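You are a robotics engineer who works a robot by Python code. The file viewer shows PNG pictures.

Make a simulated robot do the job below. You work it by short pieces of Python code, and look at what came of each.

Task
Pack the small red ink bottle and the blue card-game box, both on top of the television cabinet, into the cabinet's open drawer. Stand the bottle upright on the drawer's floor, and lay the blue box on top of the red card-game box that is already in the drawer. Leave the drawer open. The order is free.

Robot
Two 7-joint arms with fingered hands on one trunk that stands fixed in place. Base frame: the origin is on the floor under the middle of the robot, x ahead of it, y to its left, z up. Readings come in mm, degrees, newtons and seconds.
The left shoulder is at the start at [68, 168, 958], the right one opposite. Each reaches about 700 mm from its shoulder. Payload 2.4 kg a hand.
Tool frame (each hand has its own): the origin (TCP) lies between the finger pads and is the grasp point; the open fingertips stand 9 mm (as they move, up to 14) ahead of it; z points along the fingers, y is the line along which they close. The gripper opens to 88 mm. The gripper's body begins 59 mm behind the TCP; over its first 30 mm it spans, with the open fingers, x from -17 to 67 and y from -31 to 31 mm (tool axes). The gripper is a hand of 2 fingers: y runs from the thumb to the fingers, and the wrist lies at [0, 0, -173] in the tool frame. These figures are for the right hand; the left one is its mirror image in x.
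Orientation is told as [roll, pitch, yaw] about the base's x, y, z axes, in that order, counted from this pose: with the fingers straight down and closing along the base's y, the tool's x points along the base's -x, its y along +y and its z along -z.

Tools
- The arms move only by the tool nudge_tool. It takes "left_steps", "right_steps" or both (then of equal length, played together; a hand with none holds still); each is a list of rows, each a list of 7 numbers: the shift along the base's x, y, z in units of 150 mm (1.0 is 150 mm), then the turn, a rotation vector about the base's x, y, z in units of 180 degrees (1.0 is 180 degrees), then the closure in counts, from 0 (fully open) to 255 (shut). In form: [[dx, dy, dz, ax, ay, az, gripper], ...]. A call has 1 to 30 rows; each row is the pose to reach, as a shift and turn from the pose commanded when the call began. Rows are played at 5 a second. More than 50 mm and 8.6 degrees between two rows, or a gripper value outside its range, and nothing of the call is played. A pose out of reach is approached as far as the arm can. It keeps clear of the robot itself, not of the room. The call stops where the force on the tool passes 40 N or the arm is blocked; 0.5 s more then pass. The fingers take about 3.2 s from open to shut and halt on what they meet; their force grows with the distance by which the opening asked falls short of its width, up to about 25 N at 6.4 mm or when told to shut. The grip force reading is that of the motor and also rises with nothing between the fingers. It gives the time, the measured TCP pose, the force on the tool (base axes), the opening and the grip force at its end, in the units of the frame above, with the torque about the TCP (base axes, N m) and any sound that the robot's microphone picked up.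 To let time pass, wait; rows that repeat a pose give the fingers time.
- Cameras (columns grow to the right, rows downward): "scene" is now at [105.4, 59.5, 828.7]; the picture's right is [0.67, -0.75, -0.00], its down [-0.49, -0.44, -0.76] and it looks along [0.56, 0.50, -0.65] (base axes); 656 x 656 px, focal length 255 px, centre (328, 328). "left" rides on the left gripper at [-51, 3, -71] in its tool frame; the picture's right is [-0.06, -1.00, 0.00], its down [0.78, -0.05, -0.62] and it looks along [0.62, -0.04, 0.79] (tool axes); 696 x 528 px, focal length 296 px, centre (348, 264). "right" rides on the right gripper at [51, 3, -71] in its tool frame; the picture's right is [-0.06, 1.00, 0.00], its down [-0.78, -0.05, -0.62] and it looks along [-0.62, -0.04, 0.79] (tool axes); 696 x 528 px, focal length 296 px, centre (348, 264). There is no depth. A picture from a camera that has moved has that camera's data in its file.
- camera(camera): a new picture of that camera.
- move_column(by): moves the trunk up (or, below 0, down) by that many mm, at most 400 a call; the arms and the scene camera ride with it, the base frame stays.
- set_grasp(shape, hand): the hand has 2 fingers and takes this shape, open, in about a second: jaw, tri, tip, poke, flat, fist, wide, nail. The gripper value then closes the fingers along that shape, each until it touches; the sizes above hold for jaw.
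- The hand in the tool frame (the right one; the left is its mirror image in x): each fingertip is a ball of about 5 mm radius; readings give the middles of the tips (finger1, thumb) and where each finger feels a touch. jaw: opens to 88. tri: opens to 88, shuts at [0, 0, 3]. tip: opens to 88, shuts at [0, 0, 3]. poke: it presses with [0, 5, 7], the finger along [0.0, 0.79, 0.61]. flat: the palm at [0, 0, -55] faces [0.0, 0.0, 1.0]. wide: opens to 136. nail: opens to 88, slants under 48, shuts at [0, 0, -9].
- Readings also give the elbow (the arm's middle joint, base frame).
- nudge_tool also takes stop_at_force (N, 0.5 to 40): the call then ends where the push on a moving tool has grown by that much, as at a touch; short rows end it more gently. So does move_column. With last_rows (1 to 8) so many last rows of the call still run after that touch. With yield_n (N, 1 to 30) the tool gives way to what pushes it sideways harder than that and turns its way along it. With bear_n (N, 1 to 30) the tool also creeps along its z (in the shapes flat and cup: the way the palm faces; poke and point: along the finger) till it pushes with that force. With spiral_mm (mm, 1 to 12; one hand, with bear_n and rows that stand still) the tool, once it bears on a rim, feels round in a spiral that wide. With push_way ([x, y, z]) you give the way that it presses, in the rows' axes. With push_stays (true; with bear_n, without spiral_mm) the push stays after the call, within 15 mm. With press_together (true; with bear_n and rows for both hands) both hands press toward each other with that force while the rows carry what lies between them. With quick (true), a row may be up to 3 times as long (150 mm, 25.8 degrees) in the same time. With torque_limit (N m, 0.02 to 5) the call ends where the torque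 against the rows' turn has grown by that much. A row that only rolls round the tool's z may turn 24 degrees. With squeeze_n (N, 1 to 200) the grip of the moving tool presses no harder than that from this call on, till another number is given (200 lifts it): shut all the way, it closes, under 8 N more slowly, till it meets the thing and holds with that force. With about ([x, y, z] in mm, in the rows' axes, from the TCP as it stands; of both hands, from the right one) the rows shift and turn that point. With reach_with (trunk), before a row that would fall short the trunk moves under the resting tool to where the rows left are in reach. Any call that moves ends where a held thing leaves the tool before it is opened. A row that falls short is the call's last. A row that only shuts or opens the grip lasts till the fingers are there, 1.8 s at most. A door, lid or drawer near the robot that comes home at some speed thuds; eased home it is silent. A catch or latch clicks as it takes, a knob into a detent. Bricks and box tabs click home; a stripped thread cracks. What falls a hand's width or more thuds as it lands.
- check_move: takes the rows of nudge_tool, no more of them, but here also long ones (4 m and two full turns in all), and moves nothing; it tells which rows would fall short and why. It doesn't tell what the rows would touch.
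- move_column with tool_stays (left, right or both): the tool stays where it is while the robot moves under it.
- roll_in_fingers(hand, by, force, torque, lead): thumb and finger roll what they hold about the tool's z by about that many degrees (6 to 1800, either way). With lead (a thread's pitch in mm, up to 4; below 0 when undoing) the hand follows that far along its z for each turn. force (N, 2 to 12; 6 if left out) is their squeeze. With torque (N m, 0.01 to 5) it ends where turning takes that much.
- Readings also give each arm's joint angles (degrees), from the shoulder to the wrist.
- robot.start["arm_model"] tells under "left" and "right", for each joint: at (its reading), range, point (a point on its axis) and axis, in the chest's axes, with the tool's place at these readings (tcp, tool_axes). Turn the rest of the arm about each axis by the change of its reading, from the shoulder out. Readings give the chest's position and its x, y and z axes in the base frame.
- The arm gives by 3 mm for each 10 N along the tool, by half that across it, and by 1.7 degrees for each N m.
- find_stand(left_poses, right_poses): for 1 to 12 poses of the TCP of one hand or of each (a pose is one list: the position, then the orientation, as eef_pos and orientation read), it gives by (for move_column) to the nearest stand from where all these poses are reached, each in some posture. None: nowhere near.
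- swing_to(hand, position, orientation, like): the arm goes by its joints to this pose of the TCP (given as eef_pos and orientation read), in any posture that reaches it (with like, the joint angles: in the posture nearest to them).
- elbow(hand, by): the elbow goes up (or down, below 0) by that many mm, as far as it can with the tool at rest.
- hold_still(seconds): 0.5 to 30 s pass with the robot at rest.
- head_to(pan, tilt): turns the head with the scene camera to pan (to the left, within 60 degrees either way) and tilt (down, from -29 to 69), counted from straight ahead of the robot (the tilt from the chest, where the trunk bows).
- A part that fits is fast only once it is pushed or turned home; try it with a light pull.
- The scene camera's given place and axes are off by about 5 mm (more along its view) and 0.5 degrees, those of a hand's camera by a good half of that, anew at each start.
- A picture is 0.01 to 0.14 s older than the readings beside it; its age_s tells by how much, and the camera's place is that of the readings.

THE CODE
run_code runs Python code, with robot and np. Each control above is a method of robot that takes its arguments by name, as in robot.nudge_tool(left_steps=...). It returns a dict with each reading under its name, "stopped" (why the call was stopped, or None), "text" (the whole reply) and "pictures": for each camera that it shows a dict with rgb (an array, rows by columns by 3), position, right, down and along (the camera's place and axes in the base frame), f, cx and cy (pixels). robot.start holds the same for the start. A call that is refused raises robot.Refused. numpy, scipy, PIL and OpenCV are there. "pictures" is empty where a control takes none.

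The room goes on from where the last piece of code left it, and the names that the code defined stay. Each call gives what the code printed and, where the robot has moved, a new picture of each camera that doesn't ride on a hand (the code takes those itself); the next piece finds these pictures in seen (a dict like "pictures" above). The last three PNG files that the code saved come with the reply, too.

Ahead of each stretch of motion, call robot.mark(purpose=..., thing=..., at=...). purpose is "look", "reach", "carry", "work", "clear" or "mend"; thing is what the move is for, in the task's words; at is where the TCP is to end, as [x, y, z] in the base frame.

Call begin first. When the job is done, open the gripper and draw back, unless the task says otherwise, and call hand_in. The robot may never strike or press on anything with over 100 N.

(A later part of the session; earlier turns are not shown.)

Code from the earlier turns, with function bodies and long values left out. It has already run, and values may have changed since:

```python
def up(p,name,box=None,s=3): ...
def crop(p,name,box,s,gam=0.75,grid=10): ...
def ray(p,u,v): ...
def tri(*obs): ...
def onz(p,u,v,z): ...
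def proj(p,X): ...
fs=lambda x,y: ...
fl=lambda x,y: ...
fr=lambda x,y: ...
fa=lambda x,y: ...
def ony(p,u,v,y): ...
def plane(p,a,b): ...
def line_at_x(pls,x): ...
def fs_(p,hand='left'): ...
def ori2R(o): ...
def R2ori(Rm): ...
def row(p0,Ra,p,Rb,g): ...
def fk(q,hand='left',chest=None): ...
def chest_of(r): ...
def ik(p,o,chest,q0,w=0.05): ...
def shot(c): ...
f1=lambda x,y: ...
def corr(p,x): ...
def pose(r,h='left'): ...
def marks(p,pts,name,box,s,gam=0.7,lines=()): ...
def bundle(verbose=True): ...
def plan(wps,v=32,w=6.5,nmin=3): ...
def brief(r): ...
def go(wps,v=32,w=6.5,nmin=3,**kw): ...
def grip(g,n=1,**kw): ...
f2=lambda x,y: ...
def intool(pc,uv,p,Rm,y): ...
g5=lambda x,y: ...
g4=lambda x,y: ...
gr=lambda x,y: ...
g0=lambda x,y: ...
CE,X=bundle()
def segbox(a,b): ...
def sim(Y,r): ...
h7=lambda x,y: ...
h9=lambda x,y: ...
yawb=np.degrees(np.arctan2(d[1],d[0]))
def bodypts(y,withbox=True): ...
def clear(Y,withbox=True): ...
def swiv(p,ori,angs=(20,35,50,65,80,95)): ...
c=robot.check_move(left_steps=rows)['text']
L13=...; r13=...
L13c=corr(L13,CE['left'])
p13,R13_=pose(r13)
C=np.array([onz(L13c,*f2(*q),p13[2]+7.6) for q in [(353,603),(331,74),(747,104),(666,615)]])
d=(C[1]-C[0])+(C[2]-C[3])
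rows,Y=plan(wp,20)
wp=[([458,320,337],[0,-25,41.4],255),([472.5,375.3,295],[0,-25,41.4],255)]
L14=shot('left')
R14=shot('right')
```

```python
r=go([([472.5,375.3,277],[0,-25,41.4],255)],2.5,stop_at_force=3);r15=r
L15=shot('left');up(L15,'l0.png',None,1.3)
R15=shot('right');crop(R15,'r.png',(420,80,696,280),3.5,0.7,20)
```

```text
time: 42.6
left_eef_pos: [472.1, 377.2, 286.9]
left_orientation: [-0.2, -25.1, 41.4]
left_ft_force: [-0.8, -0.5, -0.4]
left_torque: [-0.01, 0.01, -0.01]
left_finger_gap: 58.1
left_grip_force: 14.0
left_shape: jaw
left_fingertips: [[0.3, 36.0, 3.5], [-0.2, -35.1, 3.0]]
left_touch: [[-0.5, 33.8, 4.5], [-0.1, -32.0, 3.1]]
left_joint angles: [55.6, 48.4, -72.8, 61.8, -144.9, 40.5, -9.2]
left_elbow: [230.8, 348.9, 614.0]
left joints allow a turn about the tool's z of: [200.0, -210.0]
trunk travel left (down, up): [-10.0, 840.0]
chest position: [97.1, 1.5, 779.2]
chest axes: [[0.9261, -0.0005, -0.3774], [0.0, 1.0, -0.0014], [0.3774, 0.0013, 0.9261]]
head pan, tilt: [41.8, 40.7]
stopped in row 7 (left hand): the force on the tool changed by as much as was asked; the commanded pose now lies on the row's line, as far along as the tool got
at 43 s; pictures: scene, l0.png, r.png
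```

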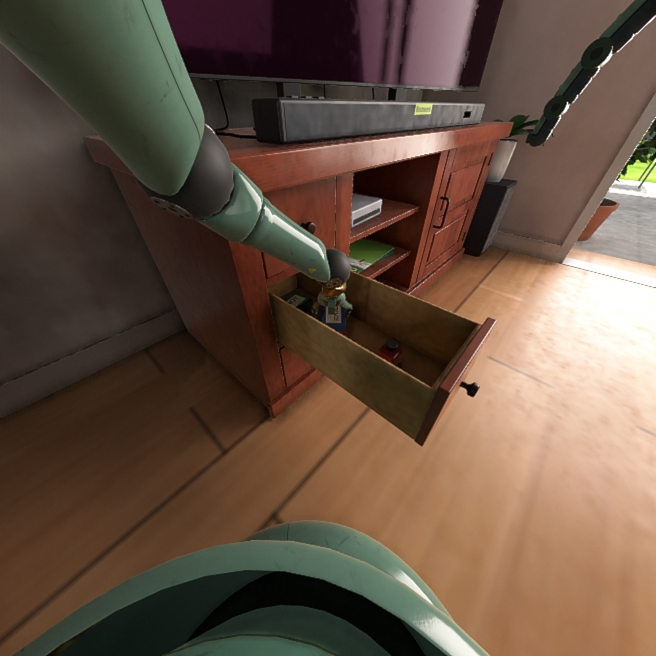

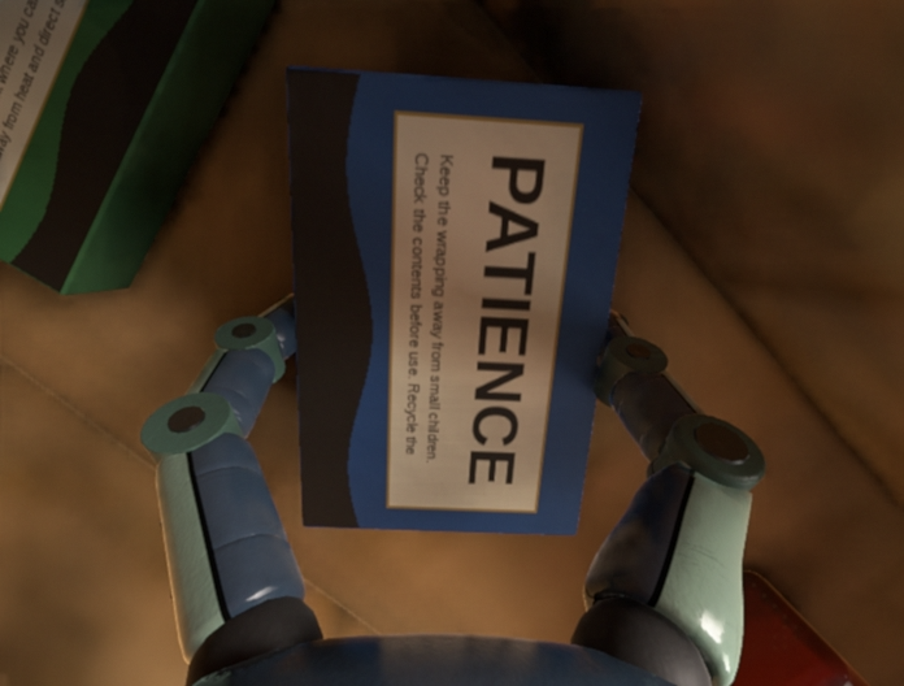

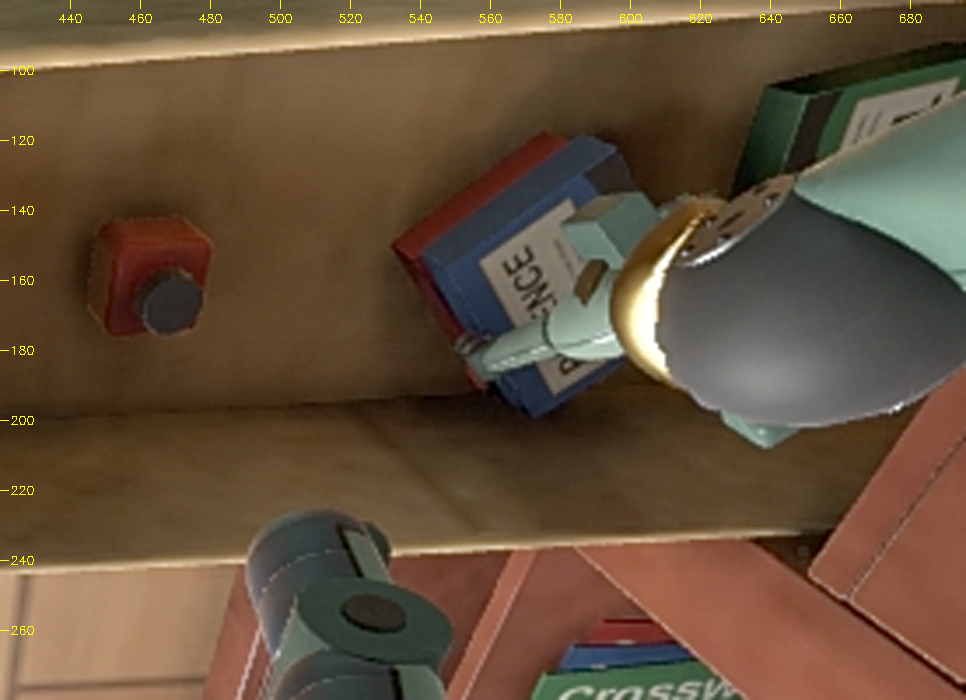

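```python
r=robot.hold_still(seconds=0.6)
print({k:v for k,v in r.items() if k.startswith('left') and ('force' in k or 'pos' in k or 'torque' in k)})
R16=shot('right');crop(R16,'r.png',(520,105,620,205),10,0.6,10)
```

```text
{'left_eef_pos': [472.1, 377.2, 286.9], 'left_ft_force': [-0.1, -0.8, -0.7], 'left_mean force': [-0.55, -0.32, -0.29], 'left_torque': [0.01, -0.01, 0.01], 'left_grip_force': 14.0}
at 43 s; pictures: scene, r.png
```

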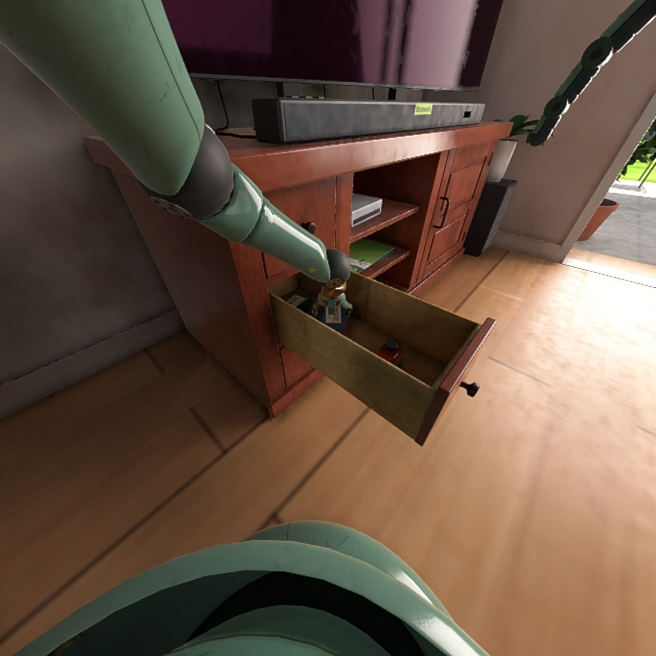

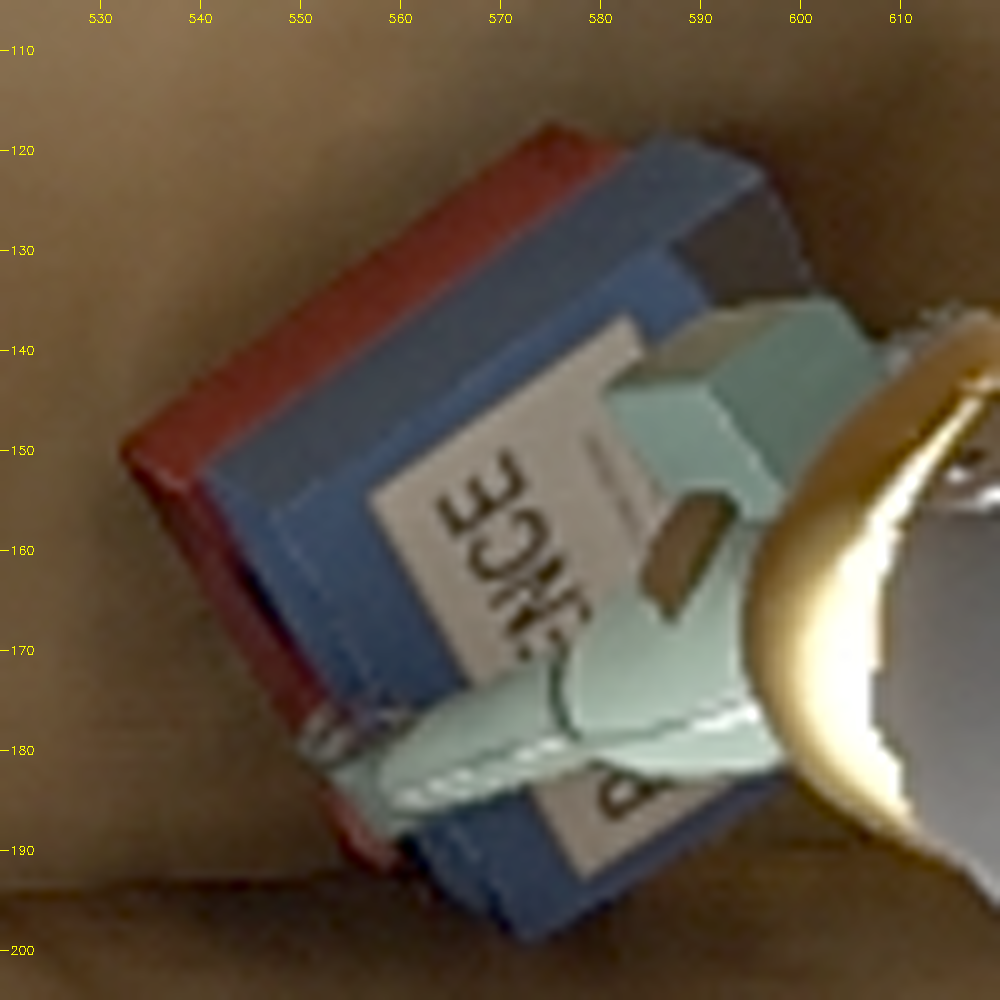

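```python
robot.mark(purpose='clear',thing='blue card-game box',at=[438,262,490])
r=grip(20,1)
wp=[([465,362,322],[0,-25,41.4],20),([450,292,395],[0,-25,41.4],0),([438,262,490],[0,-25,41.4],0)]
rows,Y=plan(wp,26);c=robot.check_move(left_steps=rows)['text'];print(c)
if c.startswith('every') and r['left_finger_gap']>74:
    r=go(wp,26)
L17=shot('left');up(L17,'l.png',None,1.5)
R17=shot('right');crop(R17,'r.png',(360,60,696,280),3.2,0.7,20)
S17=shot('scene');crop(S17,'a.png',(265,255,465,405),5,0.6,20)
```

```text
time: 44.4
left_eef_pos: [472.3, 377.2, 287.0]
left_orientation: [-0.2, -25.1, 41.4]
left_ft_force: [-1.4, 0.3, -0.2]
left_mean force: [0.25, 0.0, -0.18]
left_torque: [0.0, 0.01, 0.01]
left_finger_gap: 82.3
left_grip_force: 0.0
left_shape: jaw
left_fingertips: [[-0.7, 45.8, 4.0], [-0.6, -47.4, 2.2]]
left_joint angles: [55.7, 48.4, -72.8, 61.8, -145.0, 40.6, -9.2]
left_elbow: [230.8, 348.9, 614.0]
left joints allow a turn about the tool's z of: [200.0, -210.0]
trunk travel left (down, up): [-10.0, 840.0]
chest position: [97.1, 1.5, 779.3]
chest axes: [[0.9261, -0.0005, -0.3774], [0.0, 1.0, -0.0014], [0.3774, 0.0013, 0.9261]]
head pan, tilt: [41.8, 40.7]
every row is in reach
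left fingertips at the last pose, as now bent (base frame): [[410.0, 297.0, 486.0], [471.0, 227.0, 487.0]]
time: 47.3
left_eef_pos: [438.9, 260.6, 488.8]
left_orientation: [-0.2, -25.1, 41.4]
left_ft_force: [0.3, 0.1, 0.4]
left_torque: [0.01, -0.01, -0.03]
left_finger_gap: 87.8
left_grip_force: 0.0
left_shape: jaw
left_fingertips: [[-0.4, 49.0, 4.3], [0.1, -50.0, 2.2]]
left_joint angles: [64.6, 64.0, -63.7, 122.2, -140.7, 88.4, 7.3]
left_elbow: [215.9, 397.3, 682.2]
left joints allow a turn about the tool's z of: [190.0, -200.0]
trunk travel left (down, up): [-10.0, 840.0]
chest position: [97.0, 1.4, 779.3]
chest axes: [[0.9261, -0.0005, -0.3773], [0.0, 1.0, -0.0013], [0.3773, 0.0012, 0.9261]]
head pan, tilt: [41.8, 40.7]
at 47 s; pictures: scene, l.png, r.png, a.png
```

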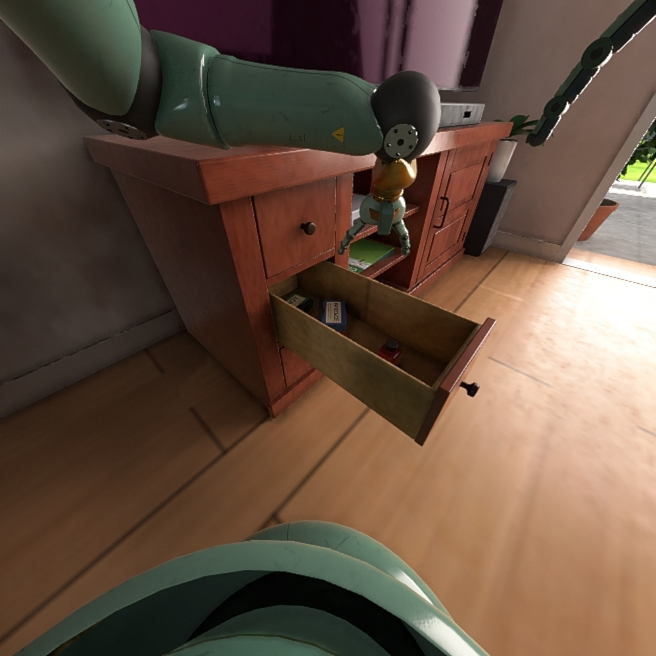

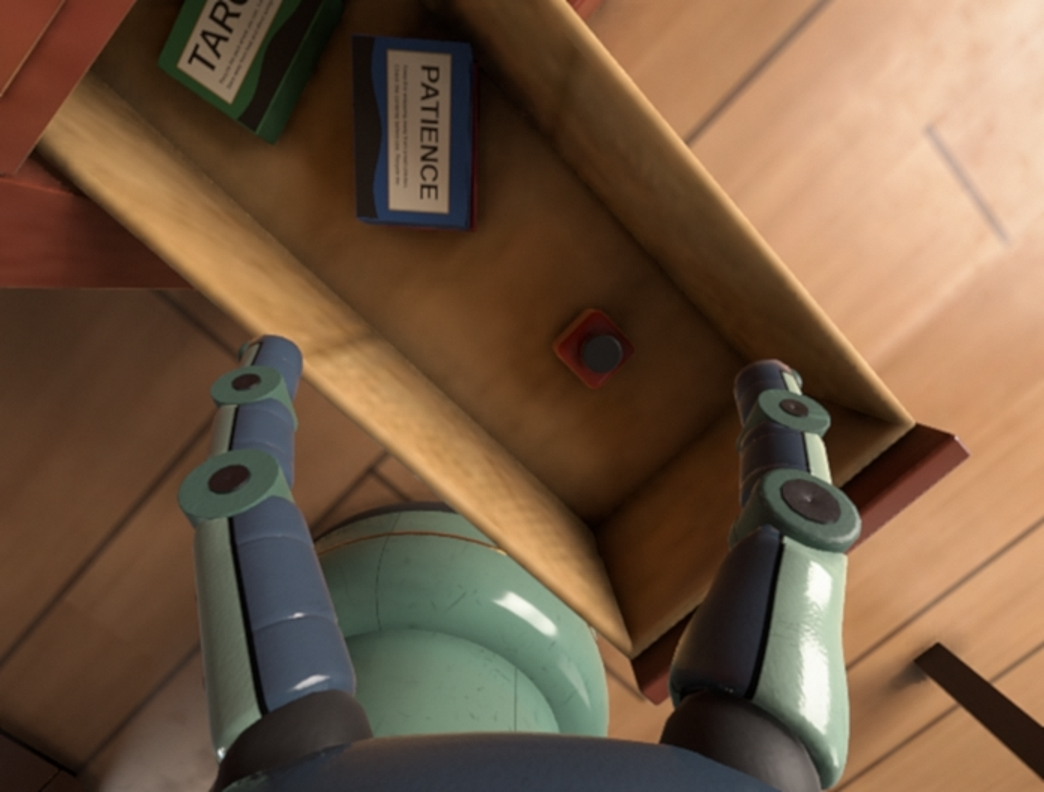

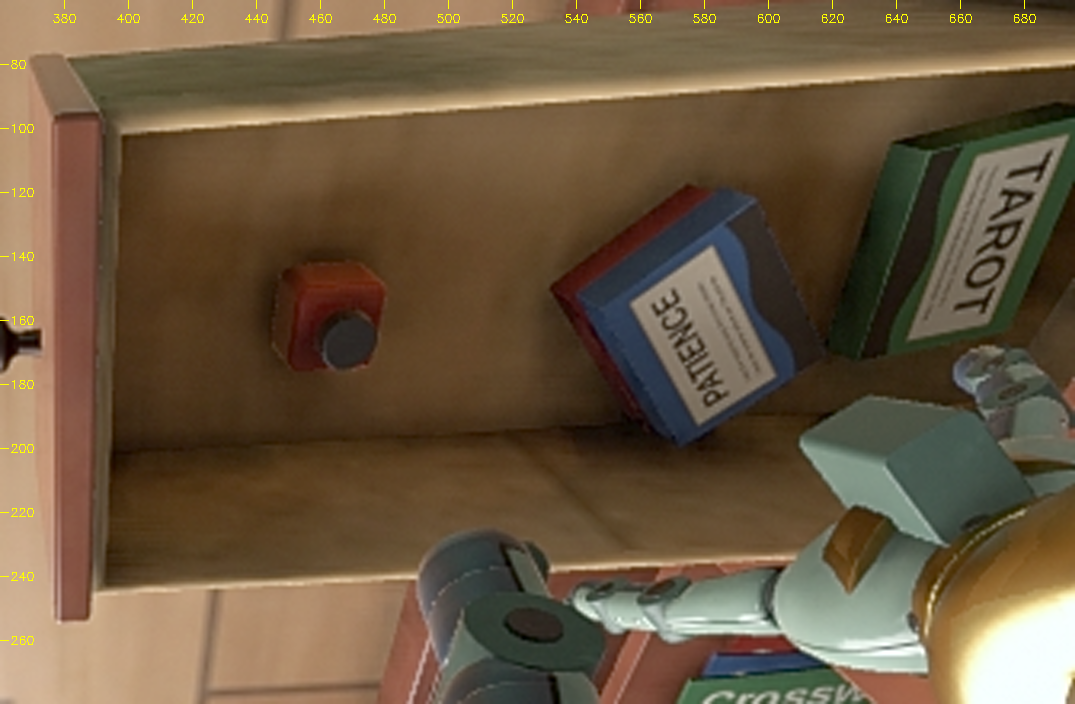

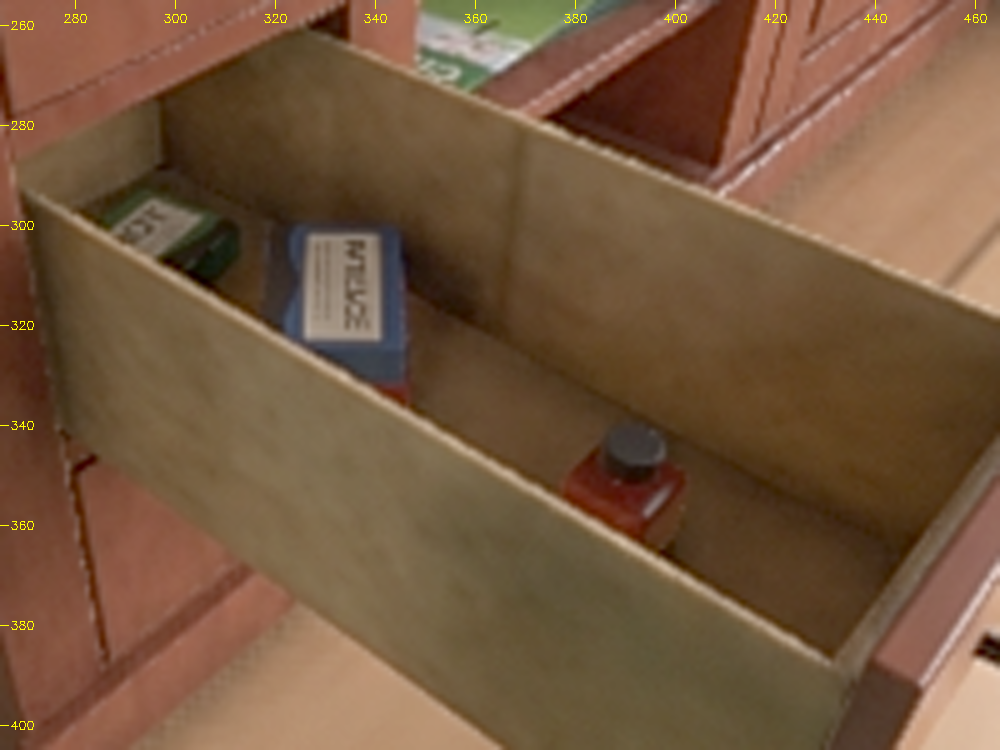

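Request:
hand_in()

```text
Handed in.
```

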